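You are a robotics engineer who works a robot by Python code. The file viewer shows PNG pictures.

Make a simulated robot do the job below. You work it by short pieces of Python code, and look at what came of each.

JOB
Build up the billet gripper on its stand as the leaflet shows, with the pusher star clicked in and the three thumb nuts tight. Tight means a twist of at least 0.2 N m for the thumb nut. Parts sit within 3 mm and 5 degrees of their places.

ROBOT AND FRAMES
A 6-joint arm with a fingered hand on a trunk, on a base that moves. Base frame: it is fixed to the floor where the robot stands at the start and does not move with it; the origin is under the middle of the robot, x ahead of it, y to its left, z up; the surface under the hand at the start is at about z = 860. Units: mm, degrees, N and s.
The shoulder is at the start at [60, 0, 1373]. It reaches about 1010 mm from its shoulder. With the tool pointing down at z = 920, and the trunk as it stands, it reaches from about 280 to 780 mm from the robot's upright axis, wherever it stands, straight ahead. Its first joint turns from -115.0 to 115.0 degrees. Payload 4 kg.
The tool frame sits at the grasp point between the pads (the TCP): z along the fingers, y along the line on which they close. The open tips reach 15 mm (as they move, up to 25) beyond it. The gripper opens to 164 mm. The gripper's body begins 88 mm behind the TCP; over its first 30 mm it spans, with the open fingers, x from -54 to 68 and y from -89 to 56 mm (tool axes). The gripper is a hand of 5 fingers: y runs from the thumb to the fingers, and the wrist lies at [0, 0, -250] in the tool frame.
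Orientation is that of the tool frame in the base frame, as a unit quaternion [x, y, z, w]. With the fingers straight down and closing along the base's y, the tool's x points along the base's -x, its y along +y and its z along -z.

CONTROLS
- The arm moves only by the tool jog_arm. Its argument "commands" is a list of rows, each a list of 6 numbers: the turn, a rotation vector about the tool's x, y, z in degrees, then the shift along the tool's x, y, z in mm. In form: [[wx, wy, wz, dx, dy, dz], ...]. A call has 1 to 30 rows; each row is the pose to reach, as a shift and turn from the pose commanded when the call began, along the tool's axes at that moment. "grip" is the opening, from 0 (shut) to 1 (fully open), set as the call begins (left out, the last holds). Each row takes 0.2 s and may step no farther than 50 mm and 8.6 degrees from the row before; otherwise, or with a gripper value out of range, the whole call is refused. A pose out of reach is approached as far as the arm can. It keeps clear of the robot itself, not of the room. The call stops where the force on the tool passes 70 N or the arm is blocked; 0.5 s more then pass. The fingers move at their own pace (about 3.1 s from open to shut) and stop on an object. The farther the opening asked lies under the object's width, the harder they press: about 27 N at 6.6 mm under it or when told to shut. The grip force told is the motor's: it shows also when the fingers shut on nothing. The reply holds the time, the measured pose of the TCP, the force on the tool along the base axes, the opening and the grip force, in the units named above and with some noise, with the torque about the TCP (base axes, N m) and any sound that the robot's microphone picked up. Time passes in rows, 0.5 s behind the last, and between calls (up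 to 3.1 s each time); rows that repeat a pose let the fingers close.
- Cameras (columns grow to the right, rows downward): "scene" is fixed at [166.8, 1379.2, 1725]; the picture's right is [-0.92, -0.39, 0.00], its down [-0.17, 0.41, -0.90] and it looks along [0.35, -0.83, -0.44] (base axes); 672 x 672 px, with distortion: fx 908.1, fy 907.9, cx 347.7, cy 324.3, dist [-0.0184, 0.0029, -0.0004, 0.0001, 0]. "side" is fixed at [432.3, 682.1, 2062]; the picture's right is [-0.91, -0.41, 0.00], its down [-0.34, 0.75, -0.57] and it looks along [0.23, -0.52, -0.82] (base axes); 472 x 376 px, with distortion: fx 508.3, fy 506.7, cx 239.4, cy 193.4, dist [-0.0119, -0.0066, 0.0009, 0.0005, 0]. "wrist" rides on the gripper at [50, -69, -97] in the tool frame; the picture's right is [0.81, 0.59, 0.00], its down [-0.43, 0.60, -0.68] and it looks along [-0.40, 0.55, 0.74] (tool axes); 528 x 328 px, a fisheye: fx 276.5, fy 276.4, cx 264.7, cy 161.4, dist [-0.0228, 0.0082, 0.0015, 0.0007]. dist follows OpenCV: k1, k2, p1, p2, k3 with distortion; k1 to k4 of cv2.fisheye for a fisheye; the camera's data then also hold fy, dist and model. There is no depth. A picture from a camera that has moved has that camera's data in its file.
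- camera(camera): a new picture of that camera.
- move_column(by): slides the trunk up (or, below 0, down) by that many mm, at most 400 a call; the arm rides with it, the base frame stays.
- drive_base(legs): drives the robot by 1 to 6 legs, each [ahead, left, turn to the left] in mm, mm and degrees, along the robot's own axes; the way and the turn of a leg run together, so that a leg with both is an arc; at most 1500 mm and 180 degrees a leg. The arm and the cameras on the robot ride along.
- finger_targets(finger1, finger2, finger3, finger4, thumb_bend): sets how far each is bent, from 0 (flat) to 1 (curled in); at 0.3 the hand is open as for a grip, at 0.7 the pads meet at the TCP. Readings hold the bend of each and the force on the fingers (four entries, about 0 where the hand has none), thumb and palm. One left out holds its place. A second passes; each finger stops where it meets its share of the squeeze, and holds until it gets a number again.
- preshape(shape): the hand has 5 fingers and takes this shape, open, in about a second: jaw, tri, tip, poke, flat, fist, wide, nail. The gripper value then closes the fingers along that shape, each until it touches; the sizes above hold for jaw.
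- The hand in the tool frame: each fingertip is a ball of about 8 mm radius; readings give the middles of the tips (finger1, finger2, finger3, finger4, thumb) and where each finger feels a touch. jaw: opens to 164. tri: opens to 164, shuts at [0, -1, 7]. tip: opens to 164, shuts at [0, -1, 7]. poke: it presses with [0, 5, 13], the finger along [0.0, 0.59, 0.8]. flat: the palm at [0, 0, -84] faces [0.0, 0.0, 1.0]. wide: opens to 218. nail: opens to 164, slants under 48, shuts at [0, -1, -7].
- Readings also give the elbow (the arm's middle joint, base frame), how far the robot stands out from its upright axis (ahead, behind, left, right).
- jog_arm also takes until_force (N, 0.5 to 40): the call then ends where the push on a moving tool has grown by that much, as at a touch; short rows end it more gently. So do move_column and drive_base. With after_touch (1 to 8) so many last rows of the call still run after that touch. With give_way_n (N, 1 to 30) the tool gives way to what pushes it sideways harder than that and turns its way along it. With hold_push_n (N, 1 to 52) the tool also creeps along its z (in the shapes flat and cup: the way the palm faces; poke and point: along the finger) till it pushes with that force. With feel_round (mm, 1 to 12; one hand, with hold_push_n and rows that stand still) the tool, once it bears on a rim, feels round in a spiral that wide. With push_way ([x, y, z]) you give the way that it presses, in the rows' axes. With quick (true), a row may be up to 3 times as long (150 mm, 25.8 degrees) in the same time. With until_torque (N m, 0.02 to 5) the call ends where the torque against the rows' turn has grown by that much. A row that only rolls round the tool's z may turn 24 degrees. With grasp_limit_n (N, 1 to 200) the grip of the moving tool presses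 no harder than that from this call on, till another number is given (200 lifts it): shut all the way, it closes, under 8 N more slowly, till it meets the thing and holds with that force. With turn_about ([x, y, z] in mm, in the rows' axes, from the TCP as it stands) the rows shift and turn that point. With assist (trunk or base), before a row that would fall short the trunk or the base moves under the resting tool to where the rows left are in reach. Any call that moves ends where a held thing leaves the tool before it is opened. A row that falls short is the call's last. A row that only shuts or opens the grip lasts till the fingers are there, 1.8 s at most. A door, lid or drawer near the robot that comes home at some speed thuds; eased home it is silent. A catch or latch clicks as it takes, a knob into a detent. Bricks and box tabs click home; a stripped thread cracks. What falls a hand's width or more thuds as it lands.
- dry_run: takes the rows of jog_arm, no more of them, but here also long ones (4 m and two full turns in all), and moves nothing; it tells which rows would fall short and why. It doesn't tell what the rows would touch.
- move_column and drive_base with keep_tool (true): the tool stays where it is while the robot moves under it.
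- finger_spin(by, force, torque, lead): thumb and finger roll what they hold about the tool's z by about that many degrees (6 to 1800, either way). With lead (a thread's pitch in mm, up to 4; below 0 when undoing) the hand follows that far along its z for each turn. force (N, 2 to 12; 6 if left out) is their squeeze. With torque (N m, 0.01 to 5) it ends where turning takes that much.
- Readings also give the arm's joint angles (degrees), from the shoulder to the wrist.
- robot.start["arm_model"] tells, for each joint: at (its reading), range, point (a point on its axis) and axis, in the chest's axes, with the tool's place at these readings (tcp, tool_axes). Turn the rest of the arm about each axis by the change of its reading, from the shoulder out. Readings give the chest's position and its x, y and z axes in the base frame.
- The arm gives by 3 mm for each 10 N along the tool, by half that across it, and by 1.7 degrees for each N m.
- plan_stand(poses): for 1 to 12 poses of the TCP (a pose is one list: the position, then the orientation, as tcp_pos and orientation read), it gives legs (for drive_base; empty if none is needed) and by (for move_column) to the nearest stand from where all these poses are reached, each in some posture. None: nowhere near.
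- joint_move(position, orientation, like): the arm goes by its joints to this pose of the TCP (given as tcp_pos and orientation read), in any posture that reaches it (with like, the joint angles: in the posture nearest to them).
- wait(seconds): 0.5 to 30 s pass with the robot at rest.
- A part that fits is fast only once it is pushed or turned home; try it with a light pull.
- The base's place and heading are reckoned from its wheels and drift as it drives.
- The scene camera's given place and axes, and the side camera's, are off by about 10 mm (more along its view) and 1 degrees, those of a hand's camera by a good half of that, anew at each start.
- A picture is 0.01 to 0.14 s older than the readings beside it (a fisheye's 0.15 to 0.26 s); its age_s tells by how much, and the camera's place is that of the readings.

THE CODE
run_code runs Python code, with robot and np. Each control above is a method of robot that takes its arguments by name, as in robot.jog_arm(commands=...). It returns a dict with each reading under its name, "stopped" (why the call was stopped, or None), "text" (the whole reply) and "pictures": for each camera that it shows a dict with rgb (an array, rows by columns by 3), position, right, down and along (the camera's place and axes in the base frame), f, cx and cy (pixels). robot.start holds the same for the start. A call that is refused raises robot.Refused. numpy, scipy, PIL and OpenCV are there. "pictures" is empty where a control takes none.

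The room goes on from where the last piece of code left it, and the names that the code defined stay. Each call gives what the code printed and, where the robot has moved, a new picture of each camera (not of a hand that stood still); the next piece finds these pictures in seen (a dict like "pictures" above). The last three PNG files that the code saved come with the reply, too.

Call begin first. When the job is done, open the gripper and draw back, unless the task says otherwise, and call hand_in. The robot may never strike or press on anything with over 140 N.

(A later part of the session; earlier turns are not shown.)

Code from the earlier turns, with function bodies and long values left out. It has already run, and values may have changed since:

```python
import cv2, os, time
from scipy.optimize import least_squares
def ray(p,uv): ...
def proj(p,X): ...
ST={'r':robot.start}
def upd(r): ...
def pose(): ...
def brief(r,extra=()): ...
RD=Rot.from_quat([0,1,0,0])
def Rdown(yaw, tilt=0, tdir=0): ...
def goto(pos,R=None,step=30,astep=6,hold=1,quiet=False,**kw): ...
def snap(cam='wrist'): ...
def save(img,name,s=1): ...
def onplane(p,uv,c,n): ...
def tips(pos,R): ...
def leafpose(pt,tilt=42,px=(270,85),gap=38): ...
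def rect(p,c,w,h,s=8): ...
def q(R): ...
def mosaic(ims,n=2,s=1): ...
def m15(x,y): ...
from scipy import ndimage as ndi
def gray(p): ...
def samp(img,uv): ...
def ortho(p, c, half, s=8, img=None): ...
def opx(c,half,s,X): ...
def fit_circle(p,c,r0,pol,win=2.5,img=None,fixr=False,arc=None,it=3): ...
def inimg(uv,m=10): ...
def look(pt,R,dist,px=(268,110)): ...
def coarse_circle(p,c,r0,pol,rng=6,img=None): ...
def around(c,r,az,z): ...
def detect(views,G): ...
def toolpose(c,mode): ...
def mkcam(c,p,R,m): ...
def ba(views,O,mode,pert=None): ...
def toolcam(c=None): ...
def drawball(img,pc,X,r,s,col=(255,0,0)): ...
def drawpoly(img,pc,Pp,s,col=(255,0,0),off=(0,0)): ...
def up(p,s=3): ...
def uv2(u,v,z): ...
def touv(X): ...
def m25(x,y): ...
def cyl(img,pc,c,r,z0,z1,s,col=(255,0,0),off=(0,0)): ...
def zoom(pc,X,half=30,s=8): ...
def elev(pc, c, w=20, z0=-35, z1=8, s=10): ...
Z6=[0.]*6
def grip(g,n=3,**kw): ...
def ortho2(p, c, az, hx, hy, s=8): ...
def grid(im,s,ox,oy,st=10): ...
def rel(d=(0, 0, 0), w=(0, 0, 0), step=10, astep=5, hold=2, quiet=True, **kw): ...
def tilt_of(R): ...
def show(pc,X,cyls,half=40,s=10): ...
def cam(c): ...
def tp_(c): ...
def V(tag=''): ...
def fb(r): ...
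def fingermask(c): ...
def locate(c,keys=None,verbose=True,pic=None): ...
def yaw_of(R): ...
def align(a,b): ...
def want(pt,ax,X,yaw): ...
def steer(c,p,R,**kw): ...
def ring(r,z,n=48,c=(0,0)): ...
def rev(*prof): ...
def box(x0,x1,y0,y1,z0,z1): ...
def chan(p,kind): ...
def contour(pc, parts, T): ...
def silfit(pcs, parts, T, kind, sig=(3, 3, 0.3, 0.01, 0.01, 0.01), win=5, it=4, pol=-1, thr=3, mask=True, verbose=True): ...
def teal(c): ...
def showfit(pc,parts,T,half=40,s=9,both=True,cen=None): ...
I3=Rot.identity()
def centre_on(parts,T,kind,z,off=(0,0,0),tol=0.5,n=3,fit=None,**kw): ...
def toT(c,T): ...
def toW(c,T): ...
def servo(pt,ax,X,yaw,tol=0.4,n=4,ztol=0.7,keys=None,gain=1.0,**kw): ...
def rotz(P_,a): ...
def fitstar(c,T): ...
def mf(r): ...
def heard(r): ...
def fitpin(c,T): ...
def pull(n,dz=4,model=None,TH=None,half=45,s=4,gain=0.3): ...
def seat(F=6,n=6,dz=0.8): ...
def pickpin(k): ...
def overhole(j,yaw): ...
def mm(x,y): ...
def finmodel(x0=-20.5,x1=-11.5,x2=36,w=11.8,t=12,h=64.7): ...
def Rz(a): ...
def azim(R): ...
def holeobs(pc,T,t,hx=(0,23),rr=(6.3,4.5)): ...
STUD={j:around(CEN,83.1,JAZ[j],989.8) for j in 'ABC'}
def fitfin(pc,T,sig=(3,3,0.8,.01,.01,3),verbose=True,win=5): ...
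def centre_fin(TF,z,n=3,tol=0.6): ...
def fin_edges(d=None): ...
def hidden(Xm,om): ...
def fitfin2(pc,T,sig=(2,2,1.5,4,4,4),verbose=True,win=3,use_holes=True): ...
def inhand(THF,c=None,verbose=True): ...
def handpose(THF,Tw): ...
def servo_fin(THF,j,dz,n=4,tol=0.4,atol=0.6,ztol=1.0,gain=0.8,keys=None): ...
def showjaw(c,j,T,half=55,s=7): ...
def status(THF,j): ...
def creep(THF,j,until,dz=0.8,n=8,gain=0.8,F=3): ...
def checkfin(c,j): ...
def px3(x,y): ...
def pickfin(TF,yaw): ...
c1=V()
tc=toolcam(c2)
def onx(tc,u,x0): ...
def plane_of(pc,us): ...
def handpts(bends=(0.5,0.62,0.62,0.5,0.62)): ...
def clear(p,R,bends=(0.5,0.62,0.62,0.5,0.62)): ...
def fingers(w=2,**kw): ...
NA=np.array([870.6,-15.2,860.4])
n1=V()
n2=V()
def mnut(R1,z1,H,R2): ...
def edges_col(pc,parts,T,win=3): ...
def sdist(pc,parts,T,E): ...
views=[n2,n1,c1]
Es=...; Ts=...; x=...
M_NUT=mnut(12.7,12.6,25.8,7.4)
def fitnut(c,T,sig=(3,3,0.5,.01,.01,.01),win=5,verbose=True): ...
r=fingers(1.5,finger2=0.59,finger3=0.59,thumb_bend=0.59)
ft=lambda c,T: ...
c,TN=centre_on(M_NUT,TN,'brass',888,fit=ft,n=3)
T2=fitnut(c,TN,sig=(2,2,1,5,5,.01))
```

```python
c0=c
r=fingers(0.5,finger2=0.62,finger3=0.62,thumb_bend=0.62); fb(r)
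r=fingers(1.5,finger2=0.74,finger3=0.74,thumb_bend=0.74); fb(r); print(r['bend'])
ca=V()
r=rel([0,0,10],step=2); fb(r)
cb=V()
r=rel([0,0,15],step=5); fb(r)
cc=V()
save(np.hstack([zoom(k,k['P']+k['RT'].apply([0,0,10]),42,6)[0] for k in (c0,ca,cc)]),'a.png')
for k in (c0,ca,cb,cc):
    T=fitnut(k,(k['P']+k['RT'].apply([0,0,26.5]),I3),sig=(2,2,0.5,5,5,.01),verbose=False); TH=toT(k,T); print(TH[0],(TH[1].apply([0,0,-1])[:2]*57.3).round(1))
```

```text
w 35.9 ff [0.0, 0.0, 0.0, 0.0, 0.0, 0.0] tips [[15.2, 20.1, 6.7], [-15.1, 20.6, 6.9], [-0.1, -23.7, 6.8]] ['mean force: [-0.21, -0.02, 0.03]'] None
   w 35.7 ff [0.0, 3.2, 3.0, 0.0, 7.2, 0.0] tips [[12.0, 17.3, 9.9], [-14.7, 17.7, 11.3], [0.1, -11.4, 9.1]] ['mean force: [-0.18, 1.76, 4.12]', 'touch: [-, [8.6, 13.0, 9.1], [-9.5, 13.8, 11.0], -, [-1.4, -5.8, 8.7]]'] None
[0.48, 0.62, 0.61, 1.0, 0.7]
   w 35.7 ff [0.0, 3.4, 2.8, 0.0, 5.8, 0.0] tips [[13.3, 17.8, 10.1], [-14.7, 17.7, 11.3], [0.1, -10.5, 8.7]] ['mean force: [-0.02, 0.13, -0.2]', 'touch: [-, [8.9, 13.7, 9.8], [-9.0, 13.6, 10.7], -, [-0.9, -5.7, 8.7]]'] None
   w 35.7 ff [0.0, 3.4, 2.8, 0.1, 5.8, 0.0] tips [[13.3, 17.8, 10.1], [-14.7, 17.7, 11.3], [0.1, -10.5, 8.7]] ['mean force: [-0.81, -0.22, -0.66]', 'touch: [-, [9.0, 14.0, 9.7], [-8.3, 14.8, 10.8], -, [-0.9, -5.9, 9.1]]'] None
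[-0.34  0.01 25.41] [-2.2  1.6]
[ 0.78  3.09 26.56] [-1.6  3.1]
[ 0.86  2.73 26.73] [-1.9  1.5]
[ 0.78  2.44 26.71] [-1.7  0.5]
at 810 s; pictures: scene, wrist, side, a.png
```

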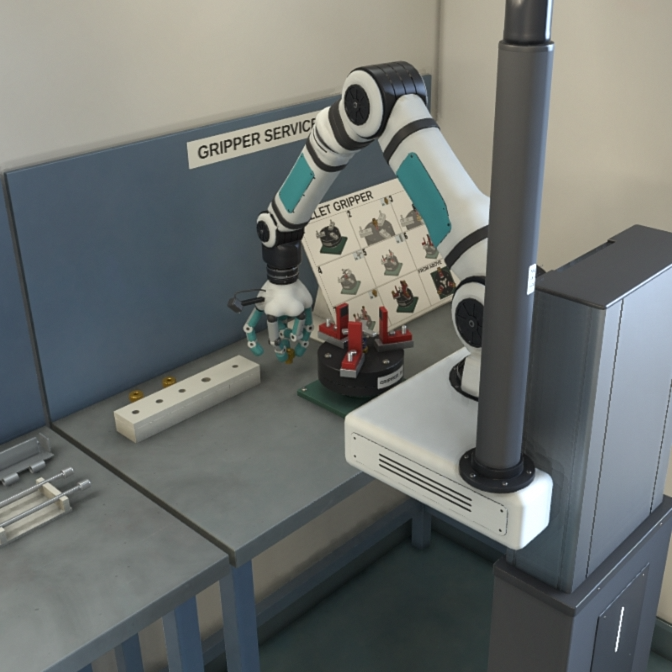

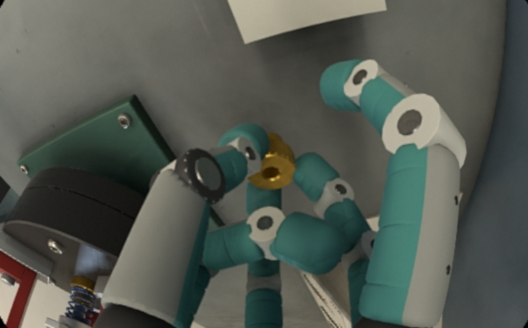

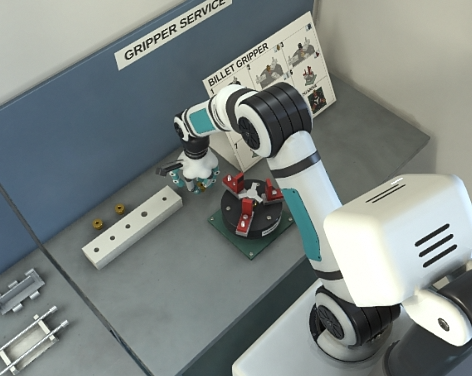

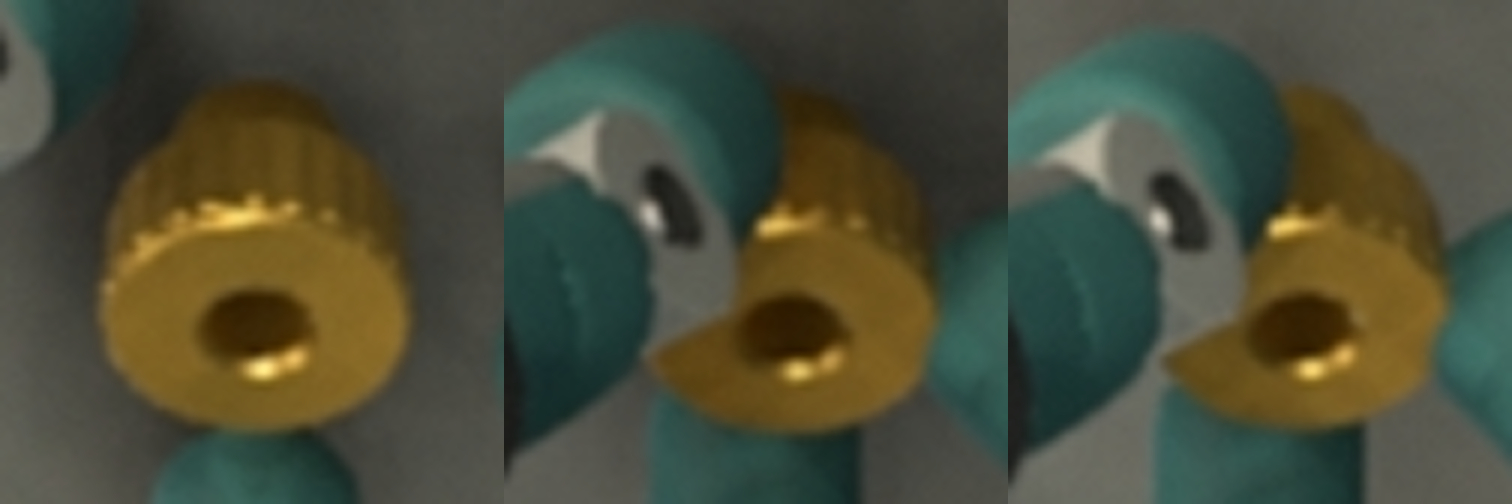

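```python
M_NUT=mnut(13.0,12.9,26.3,7.6)
r=rel([0,0,20],step=5)
r=goto(uv2(800,400,935),step=12,quiet=True)
r=goto(uv2(700,520,935),Rdown(-201.75),step=12,quiet=True)
r=goto(uv2(700,520,897),step=6,hold=2,until_force=2)
c=V(); T=fitnut(c,(c['P']+c['RT'].apply([-0.7,4.6,29.3]),I3),sig=(1,1,1,5,5,.01)); print(toT(c,T)[0])
r=rel([0,0,-12],step=1,until_force=1.5); brief(r)
r=fingers(1,finger2=0.57,finger3=0.57,thumb_bend=0.57); fb(r)
c=V(); TN=fitnut(c,(np.r_[T[0][:2],860.4],I3)); print(toT(c,TN)[0])
r=rel([0,0,70],step=10)
r=fingers(2,finger4=0.4)
r=upd(robot.preshape(shape='tip')); r=grip(0.25,n=14); print(r['fingertips'])
```

```text
t=818.9 pos=[844.7, 224.1, 899.2] q=[0.982, -0.188, -0.001, -0.001] F=[-0.5, 0.3, 0.0] T=[-0.02, -0.02, 0.01] w=35.7 ff=6.6 stop=None mean force: [-0.19, 0.03, -0.5] | touch: [-, [10.2, 14.0, 10.7], [-9.4, 14.3, 11.1], -, [-1.5, -6.8, 9.2]] | joints allow a turn about the tool's z of: [60.0, -270.0]
  nut [841.23 219.92 868.15] up [3.  2.9] n 30 med 0.1 mad 0.16
[-0.81  5.57 30.31]
t=821.6 pos=[845.6, 225.1, 890.5] q=[0.982, -0.189, 0.0, 0.0] F=[0.6, -0.2, -0.3] T=[-0.02, 0.0, -0.01] w=35.7 ff=6.1 stop=stopped in row 11: the force on the tool changed by as much as was asked; the commanded pose now lies on the row's line, as far along as the tool got touch: [-, [8.1, 13.1, 10.3], [-10.4, 14.9, 10.9], -, [-1.2, -5.7, 9.0]] | joints allow a turn about the tool's z of: [60.0, -270.0] | stopped in row 11: the force on the tool changed by as much as was asked; the commanded pose now lies on the row's line, as far along as the tool got
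t=821.6 pos=[845.6, 225.1, 890.5] q=[0.982, -0.189, 0.0, 0.0] F=[0.6, -0.2, -0.3] T=[-0.02, 0.0, -0.01] w=35.7 ff=6.1 stop=stopped in row 11: the force on the tool changed by as much as was asked; the commanded pose now lies on the row's line, as far along as the tool got touch: [-, [8.1, 13.1, 10.3], [-10.4, 14.9, 10.9], -, [-1.2, -5.7, 9.0]] | joints allow a turn about the tool's z of: [60.0, -270.0] | stopped in row 11: the force on the tool changed by as much as was asked; the commanded pose now lies on the row's line, as far along as the tool got
   w 39.1 ff [0.1, 0.0, 0.0, 0.0, 0.1, 0.1] tips [[22.0, 30.1, 6.2], [-21.6, 31.1, 7.5], [-0.5, -36.8, 7.5]] ['mean force: [-0.2, 0.14, -0.05]'] None
  nut [841.46 219.81 858.89] up [0. 0.] n 82 med 0.14 mad 0.24
[-1.2   5.93 31.37]
[[113.5, -35.5, -11.7], [17.0, 23.7, 6.8], [-17.3, 22.8, 7.5], [-113.1, -36.1, -11.4], [-0.4, -28.1, 6.7]]
at 834 s; pictures: scene, wrist, side
```

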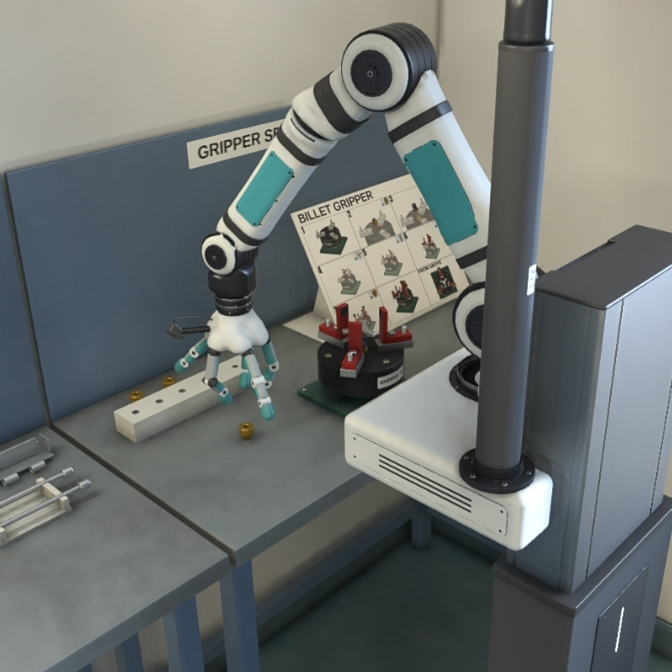

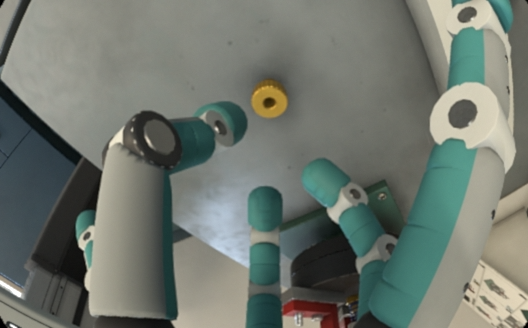

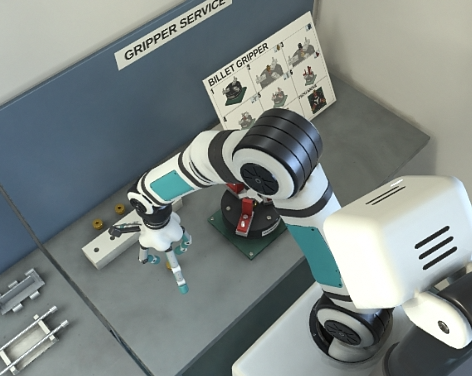

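```python
r=goto([TN[0][0],TN[0][1],960],Rdown(-111.75),quiet=True)
c,TN=centre_on(M_NUT,TN,'brass',910,fit=ft,n=1)
c,TN=centre_on(M_NUT,TN,'brass',888,fit=ft,n=3)
c0=c; print(toT(c,TN)[0],ST['r']['joint angles'],ST['r']['clock'])
r=upd(robot.finger_spin(by=30,force=5)); print(r['text'])
ca=V()
save(np.hstack([zoom(k,k['P']+k['RT'].apply([0,0,10]),42,8)[0] for k in (c0,ca)]),'a.png')
```

```text
nut [841.52 220.24 859.61] up [-0.  0.] n 68 med 0.25 mad 0.27
  err [ -0.49   1.17 -47.56] P [842.01 219.07 957.56]
  nut [840.65 221.39 858.88] up [-0.  0.] n 61 med 0.28 mad 0.48
  err [-0.4   0.28 -0.28] P [841.05 221.11 910.28]
  nut [840.63 221.38 858.88] up [-0.  0.] n 61 med 0.29 mad 0.5
  err [ -0.42   0.27 -22.28] P [841.05 221.11 910.28]
  nut [840.67 220.96 859.75] up [-0.  0.] n 78 med 0.03 mad 0.28
  err [ 0.13 -0.52 -0.33] P [840.54 221.48 888.33]
  nut [841.01 221.85 859.96] up [-0.  0.] n 81 med 0.02 mad 0.29
  err [ 0.57  0.68 -0.91] P [840.44 221.18 888.91]
  nut [841.02 220.56 860.48] up [-0.  0.] n 78 med 0.01 mad 0.28
  err [-0.6  -0.1  -0.51] P [841.62 220.66 888.51]
[-0.22 -0.4  28.04] [-13.4, 33.3, 0.0, 118.4, -0.2, 28.4, 14.3] 845.1
clock: 851.8
tcp_pos: [841.7, 220.8, 888.7]
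orientation: [0.944, 0.33, -0.003, -0.001]
force: [0.5, 0.2, 0.6]
mean force: [-0.02, -0.06, 0.09]
ft_torque: [0.02, -0.02, 0.01]
grip_width: 29.5
finger_force: 0.1
shape: tip
bend: [0.0, 0.63, 0.63, 0.0, 0.62]
finger forces: [0.0, 0.1, 0.1, 0.1, 0.0, 0.0]
fingertips: [[111.0, -35.4, -9.0], [13.4, 18.0, 6.8], [-13.1, 17.8, 6.6], [-111.7, -36.2, -10.9], [-0.2, -24.0, 5.7]]
joint angles: [-13.4, 33.3, 0.0, 118.4, 0.0, 28.4, 44.0]
elbow: [615.9, 250.5, 1479.2]
trunk travel left (down, up): [-731.0, 259.0]
robot x, y, heading: [341.0, 301.6, -21.1]
stands out: [566.0, 337.0, 308.0, 319.0]
chest position: [339.7, 303.0, 1203.0]
chest axes: [[0.934, -0.3573, -0.0015], [0.3573, 0.934, -0.0013], [0.0018, 0.0007, 1.0]]
fingers rolled: 30.0
strokes: 1
at 852 s; pictures: scene, wrist, side, a.png
```

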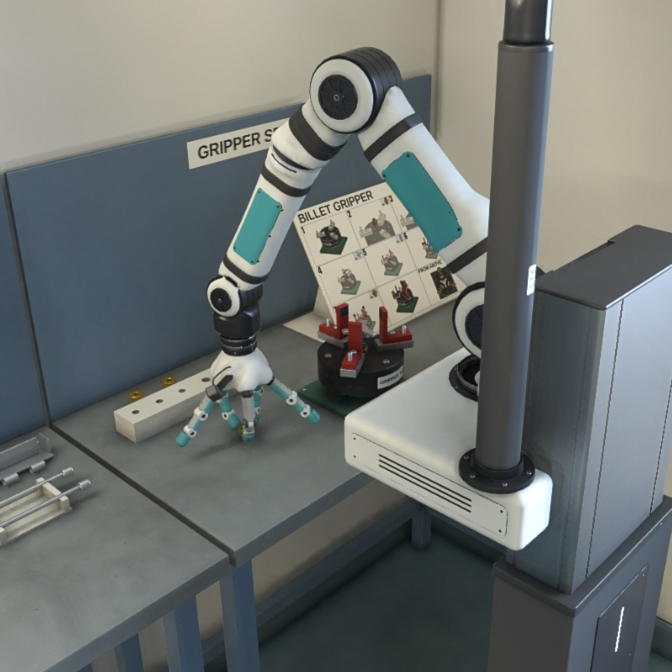

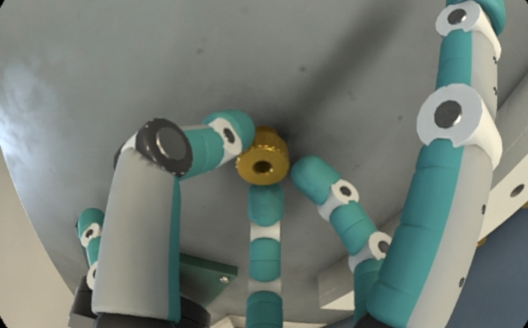

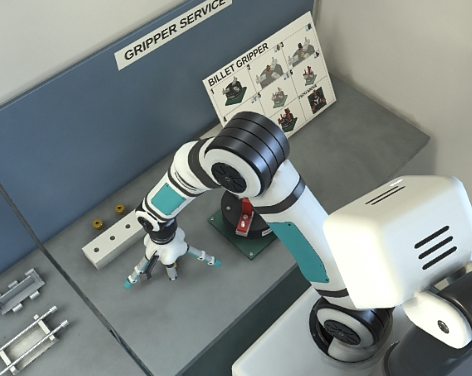

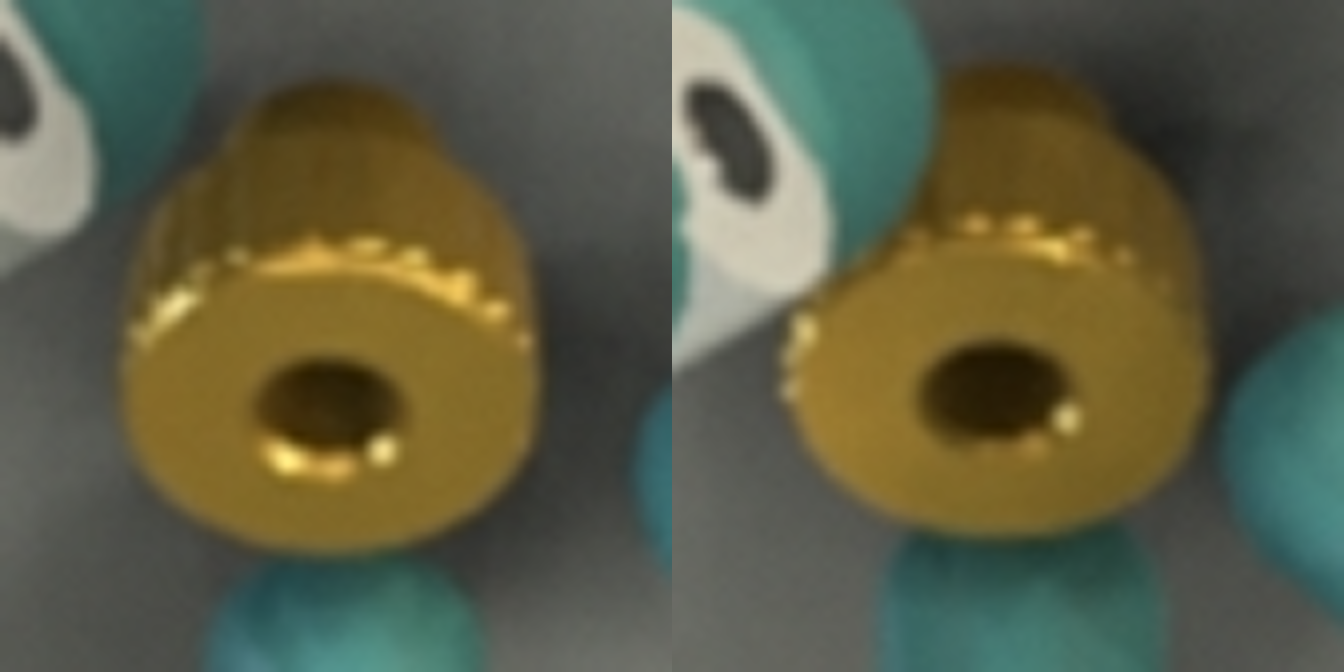

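```python
def onplane(u,az,off=9):
    e=np.array([np.cos(np.radians(az)),np.sin(np.radians(az)),0]); n=np.array([-e[1],e[0],0]); o=tc['position']
    if n@o<0: n=-n
    d=ray(tc,np.array(u,float)); X=o+d*(off-o@n)/(d@n); return np.round([X@e,X[2]],1)
print('f4 mid',onplane((188,245),198),'distal',onplane((264,222),198), 'lowest rim of mid',onplane((188,228),198),onplane((170,245),198))
print('thumb open mid',onplane((166,146),270),'distal',onplane((229,135),270))
print('thumb squeezing mid',onplane((204,175),270),'distal',onplane((250,155),270))
print('f2 distal',onplane((345,191),54),'f1 mid',onplane((410,122),-18),onplane((360,78),-18))
# go back to free fingers with finger4 curled
r=grip(0.25,n=4); r=rel([0,0,70],step=10)
r=fingers(3,finger1=0.45,finger2=0.55,finger3=0.55,thumb_bend=0.55,finger4=1.0)
for k in range(3): r=fingers(2,finger1=0.45,finger4=1.0)
print(r['bend'],r['fingertips'])
r=goto(pose()[0],Rdown(-201.75),hold=2,quiet=True)
s=snap('scene'); im,off=zoom(s,np.array(r['tcp_pos'])+[0,0,30],60,10); save(im,'a.png'); save(up(V(),3),'b.png')
```

```text
f4 mid [ 29.1 -40.8] distal [ -3.3 -35.1] lowest rim of mid [ 30.8 -32.1] [ 38.5 -39.9]
thumb open mid [ 56.4 -40.2] distal [ 34.5 -12.4]
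thumb squeezing mid [ 41.6 -39.1] distal [ 21.6 -12. ]
f2 distal [38.9 -8.4] f1 mid [ 71.9 -45.6] [ 66.5 -14.3]
[0.22, 0.55, 0.55, 1.0, 0.55] [[92.2, -29.6, 4.8], [22.9, 30.8, 5.5], [-23.0, 30.9, 7.0], [20.4, 6.6, -47.5], [0.4, -38.3, 6.4]]
at 871 s; pictures: scene, wrist, side, a.png, b.png
```

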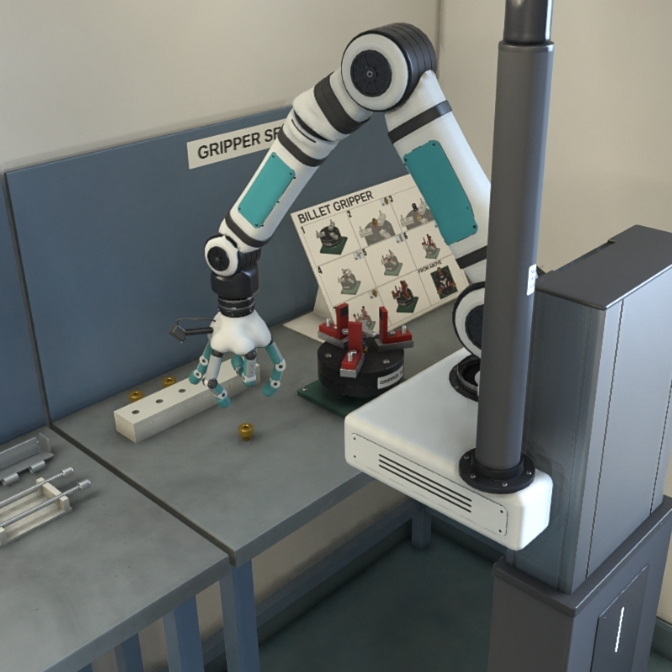

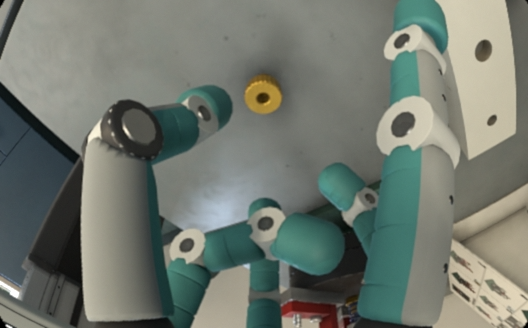

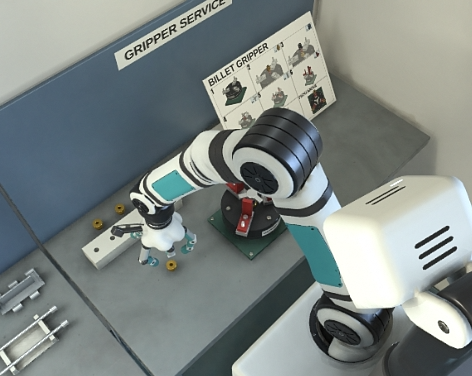

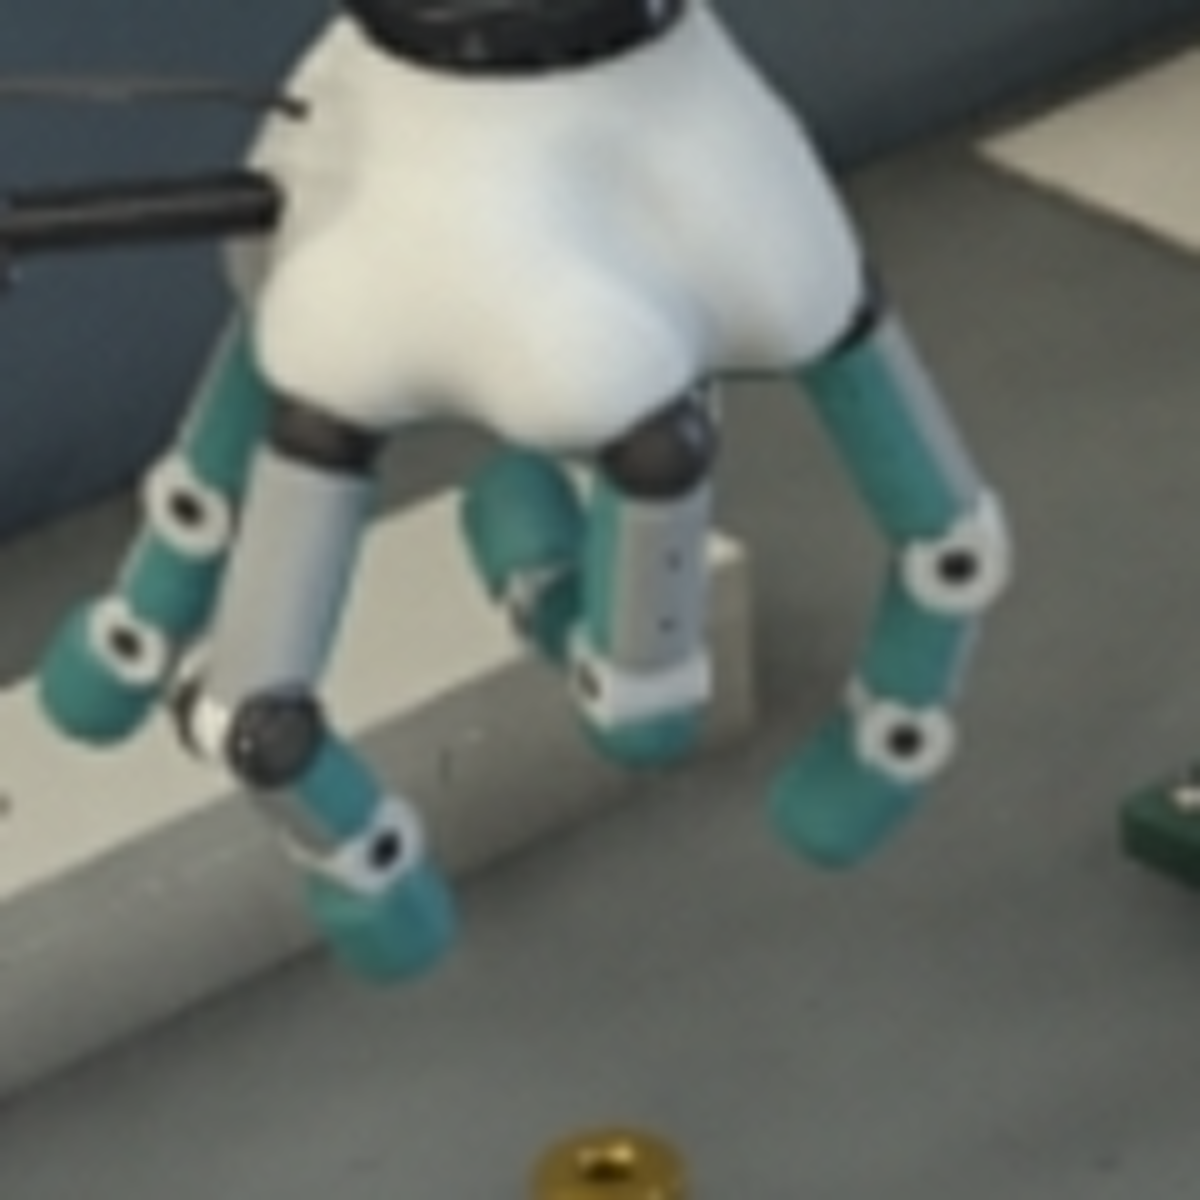

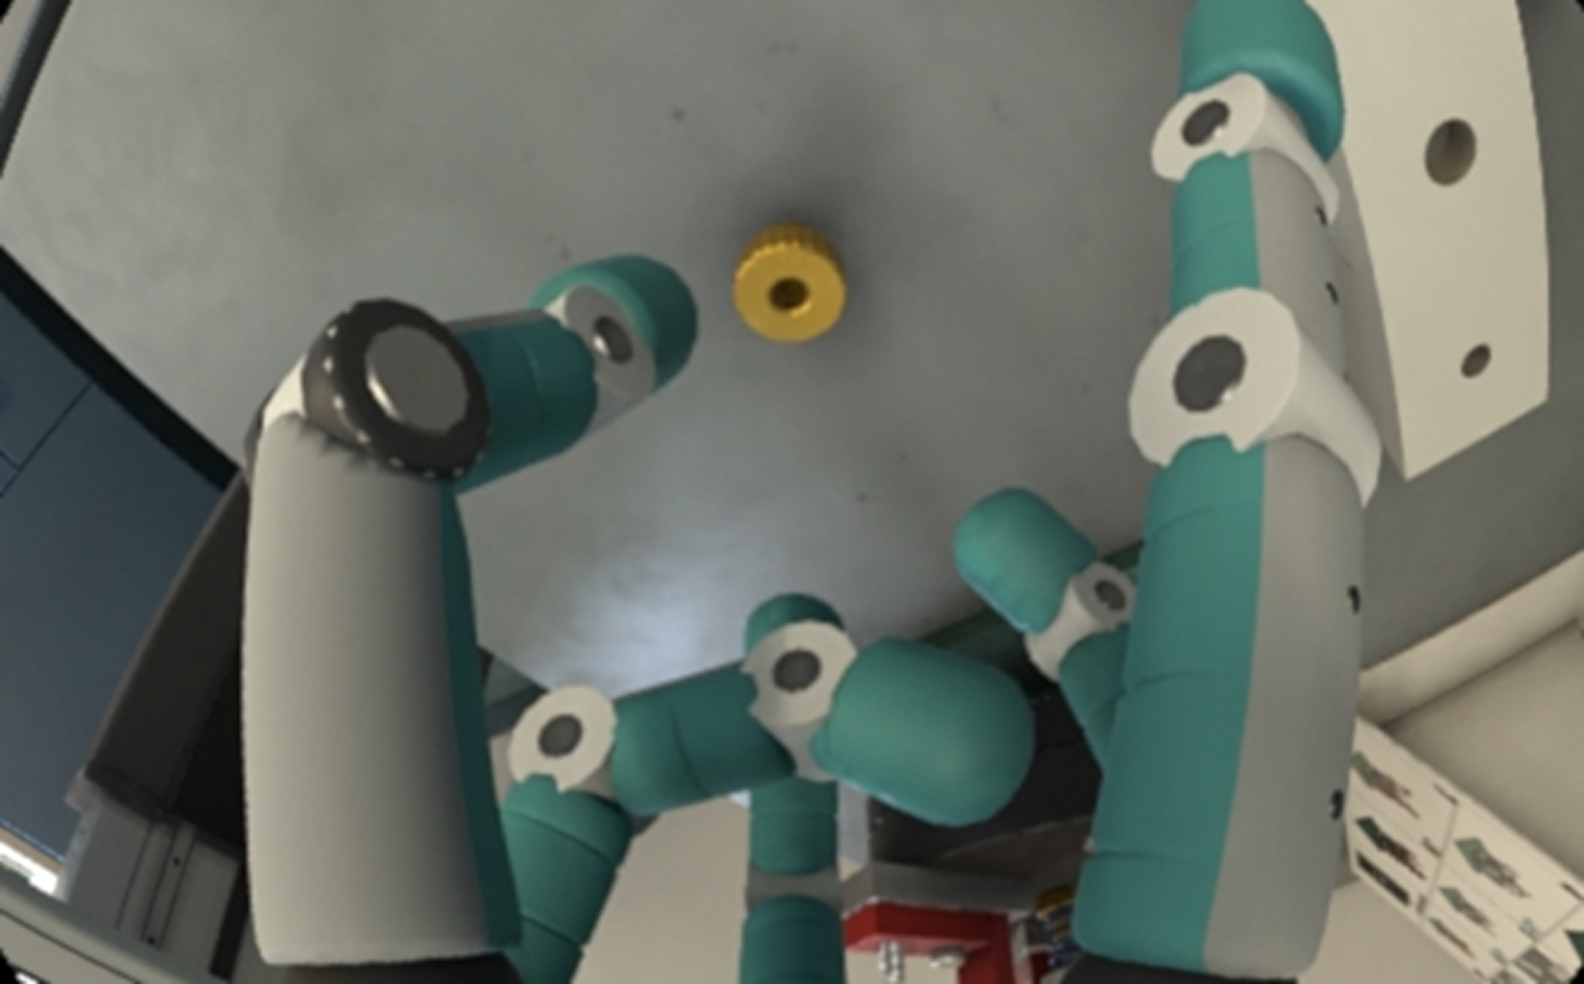

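```python
r=fingers(2,finger1=0.46); print(r['bend'],r['fingertips'][0])
r=fingers(2,finger1=0.48); print(r['bend'],r['fingertips'][0])
r=fingers(1,finger2=0.59,finger3=0.59,thumb_bend=0.59); print(r['bend'],r['fingertips'])
r=goto(pose()[0],Rdown(-183.75),hold=2,quiet=True)
c,TN=centre_on(M_NUT,TN,'brass',910,fit=ft,n=1)
c,TN=centre_on(M_NUT,TN,'brass',888.5,fit=ft,n=3)
print(toT(c,TN)[0])
r=upd(robot.jog_arm(commands=[Z6],grasp_limit_n=30)); print(r['shape'],r['bend'])
for b,t in ((0.62,0.62),(0.635,0.635),(0.65,0.65),(0.66,0.67),(0.675,0.69)):
    r=fingers(0.5,finger2=b,finger3=b,thumb_bend=t); print(b,t,r['bend']); fb(r)
```

```text
[0.22, 0.55, 0.55, 1.0, 0.55] [92.2, -29.6, 4.8]
[0.3, 0.55, 0.55, 1.0, 0.55] [84.4, -27.0, 8.3]
[0.3, 0.59, 0.59, 1.0, 0.59] [[84.4, -27.0, 8.3], [18.3, 25.4, 5.8], [-18.2, 24.9, 7.6], [20.4, 6.6, -47.5], [-0.3, -29.4, 7.2]]
  nut [841.07 223.13 860.11] up [0. 0.] n 67 med 0.02 mad 0.22
  err [  0.28   2.15 -48.01] P [840.78 220.98 958.01]
  nut [840.08 222.59 859.49] up [0. 0.] n 68 med 0.25 mad 0.26
  err [-1.68 -1.3  -0.12] P [841.76 223.89 910.12]
  nut [840.01 222.47 859.35] up [0. 0.] n 68 med 0.23 mad 0.28
  err [ -1.75  -1.42 -21.62] P [841.76 223.89 910.12]
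  nut [841.01 223.52 859.4 ] up [0. 0.] n 94 med 0.02 mad 0.26
  err [0.68 1.09 1.3 ] P [840.33 222.44 887.2 ]
  nut [840.46 223.57 859.27] up [0. 0.] n 91 med 0.01 mad 0.25
  err [-1.04  0.19 -0.06] P [841.51 223.38 888.56]
  nut [839.62 222.56 859.44] up [0. 0.] n 91 med 0.02 mad 0.26
  err [ 0.63 -0.87 -0.24] P [838.99 223.43 888.74]
[ 0.61  1.01 29.3 ]
fingers [0.33, 0.59, 0.59, 1.0, 0.59]
0.62 0.62 [0.48, 0.62, 0.62, 1.0, 0.62]
   w 36.4 ff [0.1, 0.0, 0.0, 0.1, 0.0, 0.0] tips [[14.7, 19.9, 6.7], [-14.4, 19.4, 7.3], [-0.2, -24.3, 6.9]] ['mean force: [0.42, 0.02, -0.11]'] None
0.635 0.635 [0.48, 0.63, 0.63, 1.0, 0.63]
   w 36.1 ff [0.1, 0.0, 0.1, 0.1, 0.1, 0.1] tips [[13.5, 17.6, 6.8], [-13.2, 17.7, 6.8], [-0.1, -21.8, 7.6]] ['mean force: [-0.27, -0.14, 0.24]'] None
0.65 0.65 [0.48, 0.65, 0.65, 1.0, 0.65]
   w 35.8 ff [0.1, 2.7, 2.6, 0.0, 3.7, 0.0] tips [[11.5, 13.6, 7.4], [-11.9, 14.0, 7.3], [0.0, -18.7, 6.4]] ['mean force: [-0.13, -0.01, 0.14]', 'touch: [-, [6.5, 8.9, 7.4], [-7.0, 10.6, 7.4], -, [-0.9, -13.0, 6.3]]'] None
0.66 0.67 [0.48, 0.65, 0.65, 1.0, 0.67]
   w 35.8 ff [0.0, 7.4, 5.4, 0.0, 11.1, 0.0] tips [[11.5, 14.0, 7.1], [-11.0, 12.9, 7.0], [0.4, -16.9, 8.2]] ['mean force: [-0.15, -0.1, 0.34]', 'touch: [-, [7.4, 10.8, 7.3], [-7.6, 10.1, 7.3], -, [0.4, -12.5, 8.4]]'] None
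0.675 0.69 [0.48, 0.61, 0.61, 1.0, 0.7]
   w 36.2 ff [0.0, 9.1, 8.7, 0.0, 20.0, 0.0] tips [[11.6, 19.9, 11.6], [-11.8, 20.1, 10.7], [0.8, -9.4, 7.6]] ['mean force: [-0.73, 3.0, 7.08]', 'touch: [-, [8.8, 16.0, 10.1], [-8.1, 15.9, 11.1], -, [0.1, -4.2, 7.7]]'] None
at 897 s; pictures: scene, wrist, side
```

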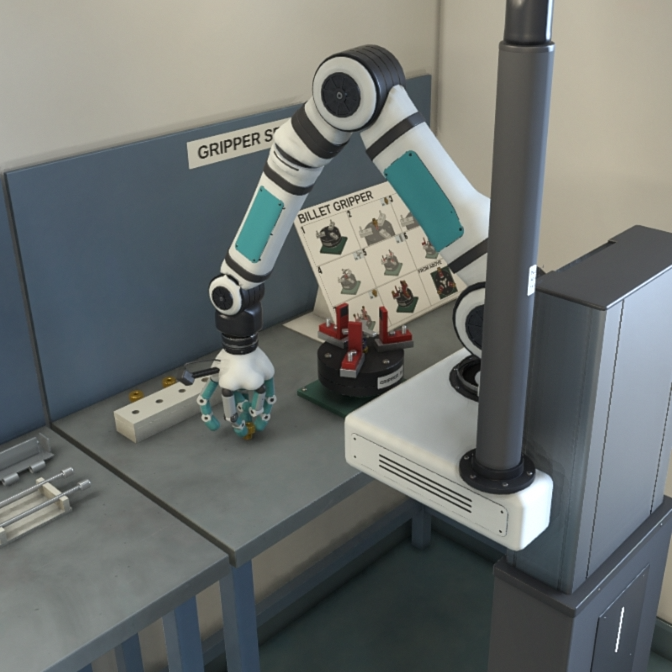

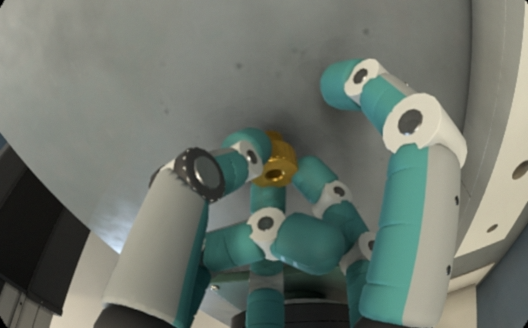

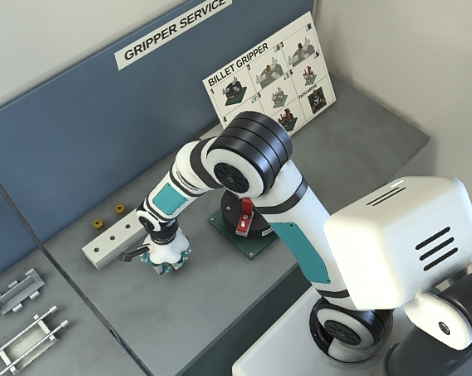

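```python
def fo(b=0.6,w=0.5): return fingers(w,finger2=b,finger3=b,thumb_bend=b)
def fc(b=0.66,t=0.668,w=0.5): return fingers(w,finger2=b,finger3=b,thumb_bend=t)
r=fo(0.57,1); fb(r)
c=V(); TN=fitnut(c,(np.r_[(c['P']+c['RT'].apply([0,6,0]))[:2],860.4],I3))
c,TN=centre_on(M_NUT,TN,'brass',888.5,fit=ft,n=4,tol=0.6)
c0=c; TH0=toT(c,fitnut(c,TN,sig=(2,2,1,5,5,.01))); print(TH0[0],(TH0[1].apply([0,0,-1])[:2]*57.3).round(1))
r=fo(0.63); r=fc(0.648,0.648); fb(r); r=fc(); fb(r)
ca=V()
r=rel([0,0,25],step=3); fb(r)
cb=V()
for k in (ca,cb):
    T=fitnut(k,toW(k,(np.array([0,0,28.5]),RD)),sig=(1,1,1,5,5,.01),verbose=False); THN=toT(k,T); print(THN[0],(THN[1].apply([0,0,-1])[:2]*57.3).round(1))
save(np.hstack([zoom(k,k['P']+k['RT'].apply([0,0,10]),42,6)[0] for k in (c0,ca,cb)]),'a.png')
save(showfit(cb,M_NUT,T,42,8),'b.png')
```

```text
w 39.6 ff [0.0, 0.0, 0.0, 0.0, 0.1, 0.1] tips [[21.6, 28.5, 7.3], [-20.6, 28.7, 6.7], [0.1, -37.6, 5.9]] ['mean force: [0.06, -0.01, 0.08]'] None
  nut [840.59 221.13 858.76] up [0. 0.] n 87 med 0.19 mad 0.26
  nut [840.57 221.14 858.77] up [0. 0.] n 86 med 0.13 mad 0.25
  err [ 0.61 -2.61  0.13] P [839.96 223.75 888.37]
  nut [840.72 220.35 859.44] up [0. 0.] n 90 med 0.03 mad 0.26
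  err [ 0.26 -0.05 -0.71] P [840.46 220.4  889.21]
  nut [840.48 219.99 859.37] up [1.  1.3] n 92 med 0.02 mad 0.25
[ 0.01  0.63 29.83] [-1.   1.8]
   w 35.9 ff [0.0, 0.0, 0.2, 0.0, 0.0, 0.0] tips [[11.5, 16.1, 7.4], [-11.7, 16.2, 7.6], [0.1, -20.6, 6.8]] ['mean force: [0.01, 0.09, 0.16]'] None
   w 35.8 ff [0.0, 6.1, 6.9, 0.1, 9.9, 0.1] tips [[11.1, 14.0, 7.4], [-9.7, 14.1, 7.1], [0.9, -16.9, 6.4]] ['mean force: [0.0, 0.46, 0.08]', 'touch: [-, [7.2, 9.8, 6.8], [-5.8, 10.9, 6.6], -, [0.1, -12.8, 5.5]]'] None
   w 35.8 ff [0.1, 6.0, 7.0, 0.0, 9.8, 0.0] tips [[11.1, 14.0, 7.4], [-9.7, 14.1, 7.1], [0.9, -16.9, 6.4]] ['mean force: [-0.29, 0.07, -0.36]', 'touch: [-, [7.6, 10.0, 6.8], [-6.6, 10.3, 6.4], -, [-0.1, -12.3, 5.7]]'] None
[ 0.03  0.27 29.28] [-2.4  1.6]
[-0.65  0.58 30.49] [-1.7 -1.6]
at 907 s; pictures: scene, wrist, side, a.png, b.png
```

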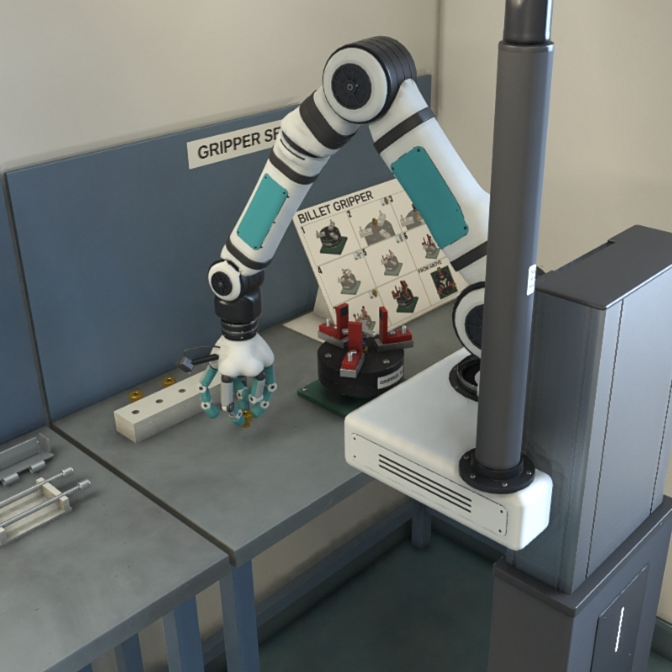

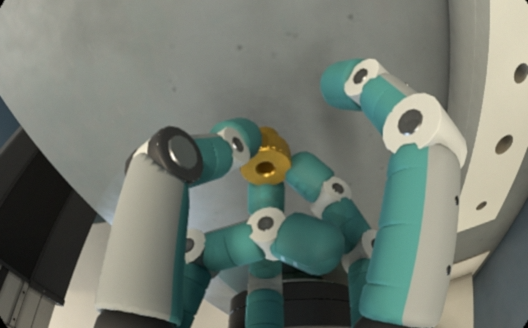

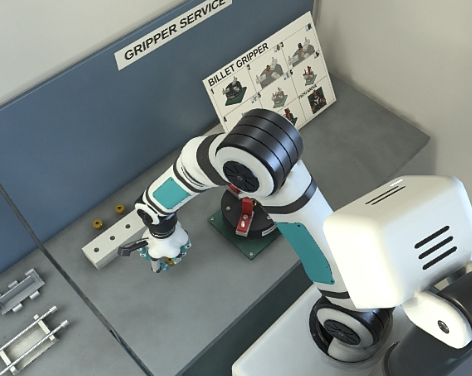

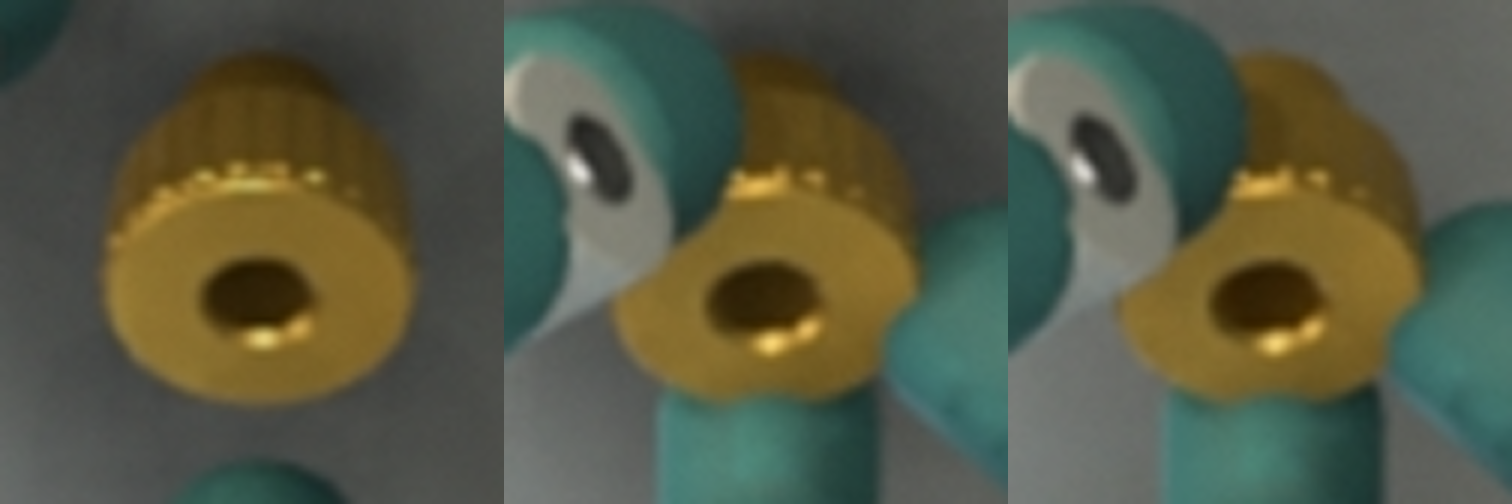

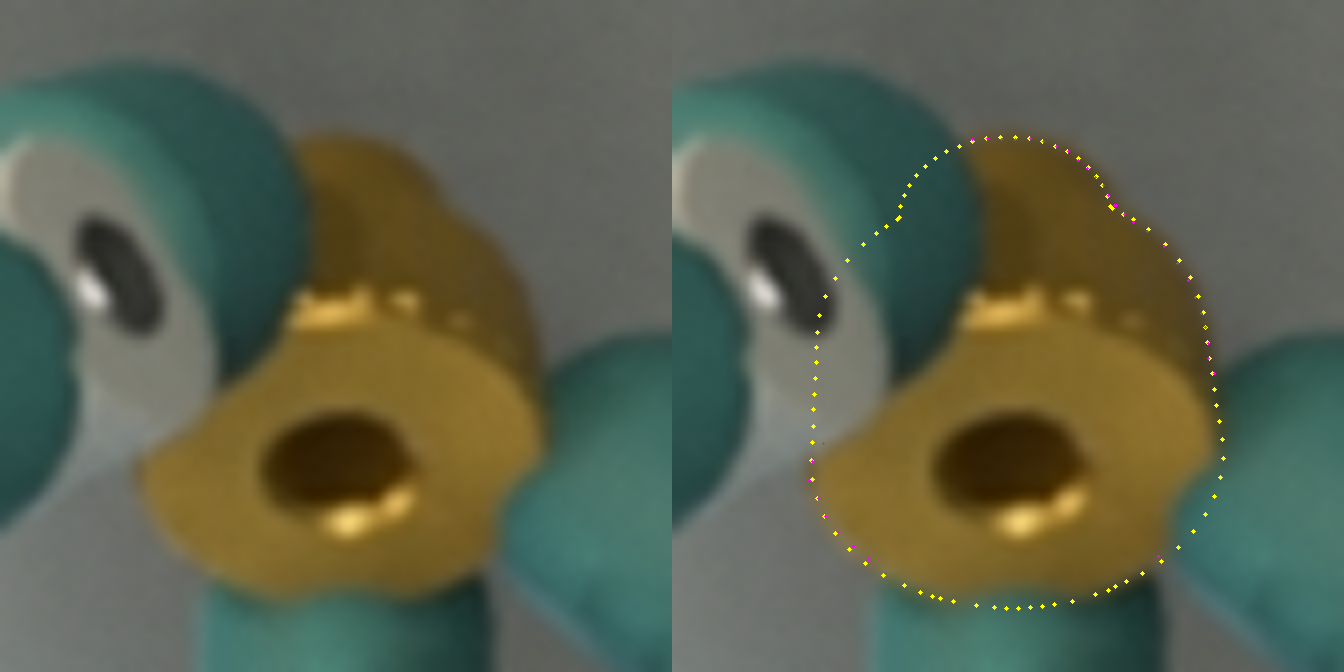

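```python
PN=np.array([0.35,0.0,29.0]); AXN=c0['RT'].inv().apply([0,0,-1]); print(AXN)
j='A'; YC=-183.75
r=rel([0,0,150],step=20)
p,R=want(PN,AXN,STUD[j]+[0,0,45],YC+25)
r=goto(p,R,step=20); 
p,R=want(PN,AXN,STUD[j]+[0,0,14],YC+25)
r=goto(p,R,step=6,hold=2,until_force=3)
c=locate(V(),pic='l.png')
c=servo(PN,AXN,STUD[j]+[0,0,8],YC+25)
def shownut(c,j,half=50,s=7):
    X=c['P']+c['RT'].apply(PN); im,off=zoom(c,X+[0,0,5],half,s); raw=im.copy()
    cyl(im,c,STUD[j],3.8,974.9,989.3,s,(0,255,0),off); cyl(im,c,X,7.6,X[2],X[2],s,(255,255,0),off); cyl(im,c,X,4,X[2],X[2]+26.3,s,(255,0,0),off)
    return np.hstack([raw,im])
save(shownut(c,j),'a.png')
```

```text
[-0.    0.01  1.  ]
t=912.7 pos=[790.3, -20.8, 1063.1] q=[0.983, 0.183, 0.002, -0.003] F=[0.3, 0.5, -1.2] T=[0.02, -0.01, 0.01] w=35.8 ff=11.2 stop=None touch: [-, [7.6, 10.5, 7.5], [-6.1, 10.2, 7.2], -, [-0.8, -11.7, 5.4]] | joints allow a turn about the tool's z of: [140.0, -200.0]
t=914.5 pos=[786.8, -22.8, 1035.1] q=[0.983, 0.184, 0.002, -0.003] F=[0.9, 0.2, -0.8] T=[-0.01, -0.01, 0.0] w=35.8 ff=11.9 stop=None mean force: [-0.07, 0.31, -0.6] | touch: [-, [7.2, 9.9, 6.5], [-5.1, 10.4, 7.2], -, [-0.1, -11.7, 6.3]] | joints allow a turn about the tool's z of: [140.0, -200.0]
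loc ['SA', 'SC', 'P3'] corr [-0.37  0.54  0.08  0.22 -0.22  0.15] res 0.82 P [ 785.93  -22.09 1034.88] tilt [-0.62  0.41] yaw -158.66
  tip err [-2.09 -1.05  7.65] rot [0.02 0.3  0.09]
  tip err [-0.32  0.94 -0.06] rot [ 0.37  0.32 -0.1 ]
  tip err [ 0.18 -0.26 -0.15] rot [0.02 0.23 0.06]
at 916 s; pictures: scene, wrist, side, l.png, a.png
```

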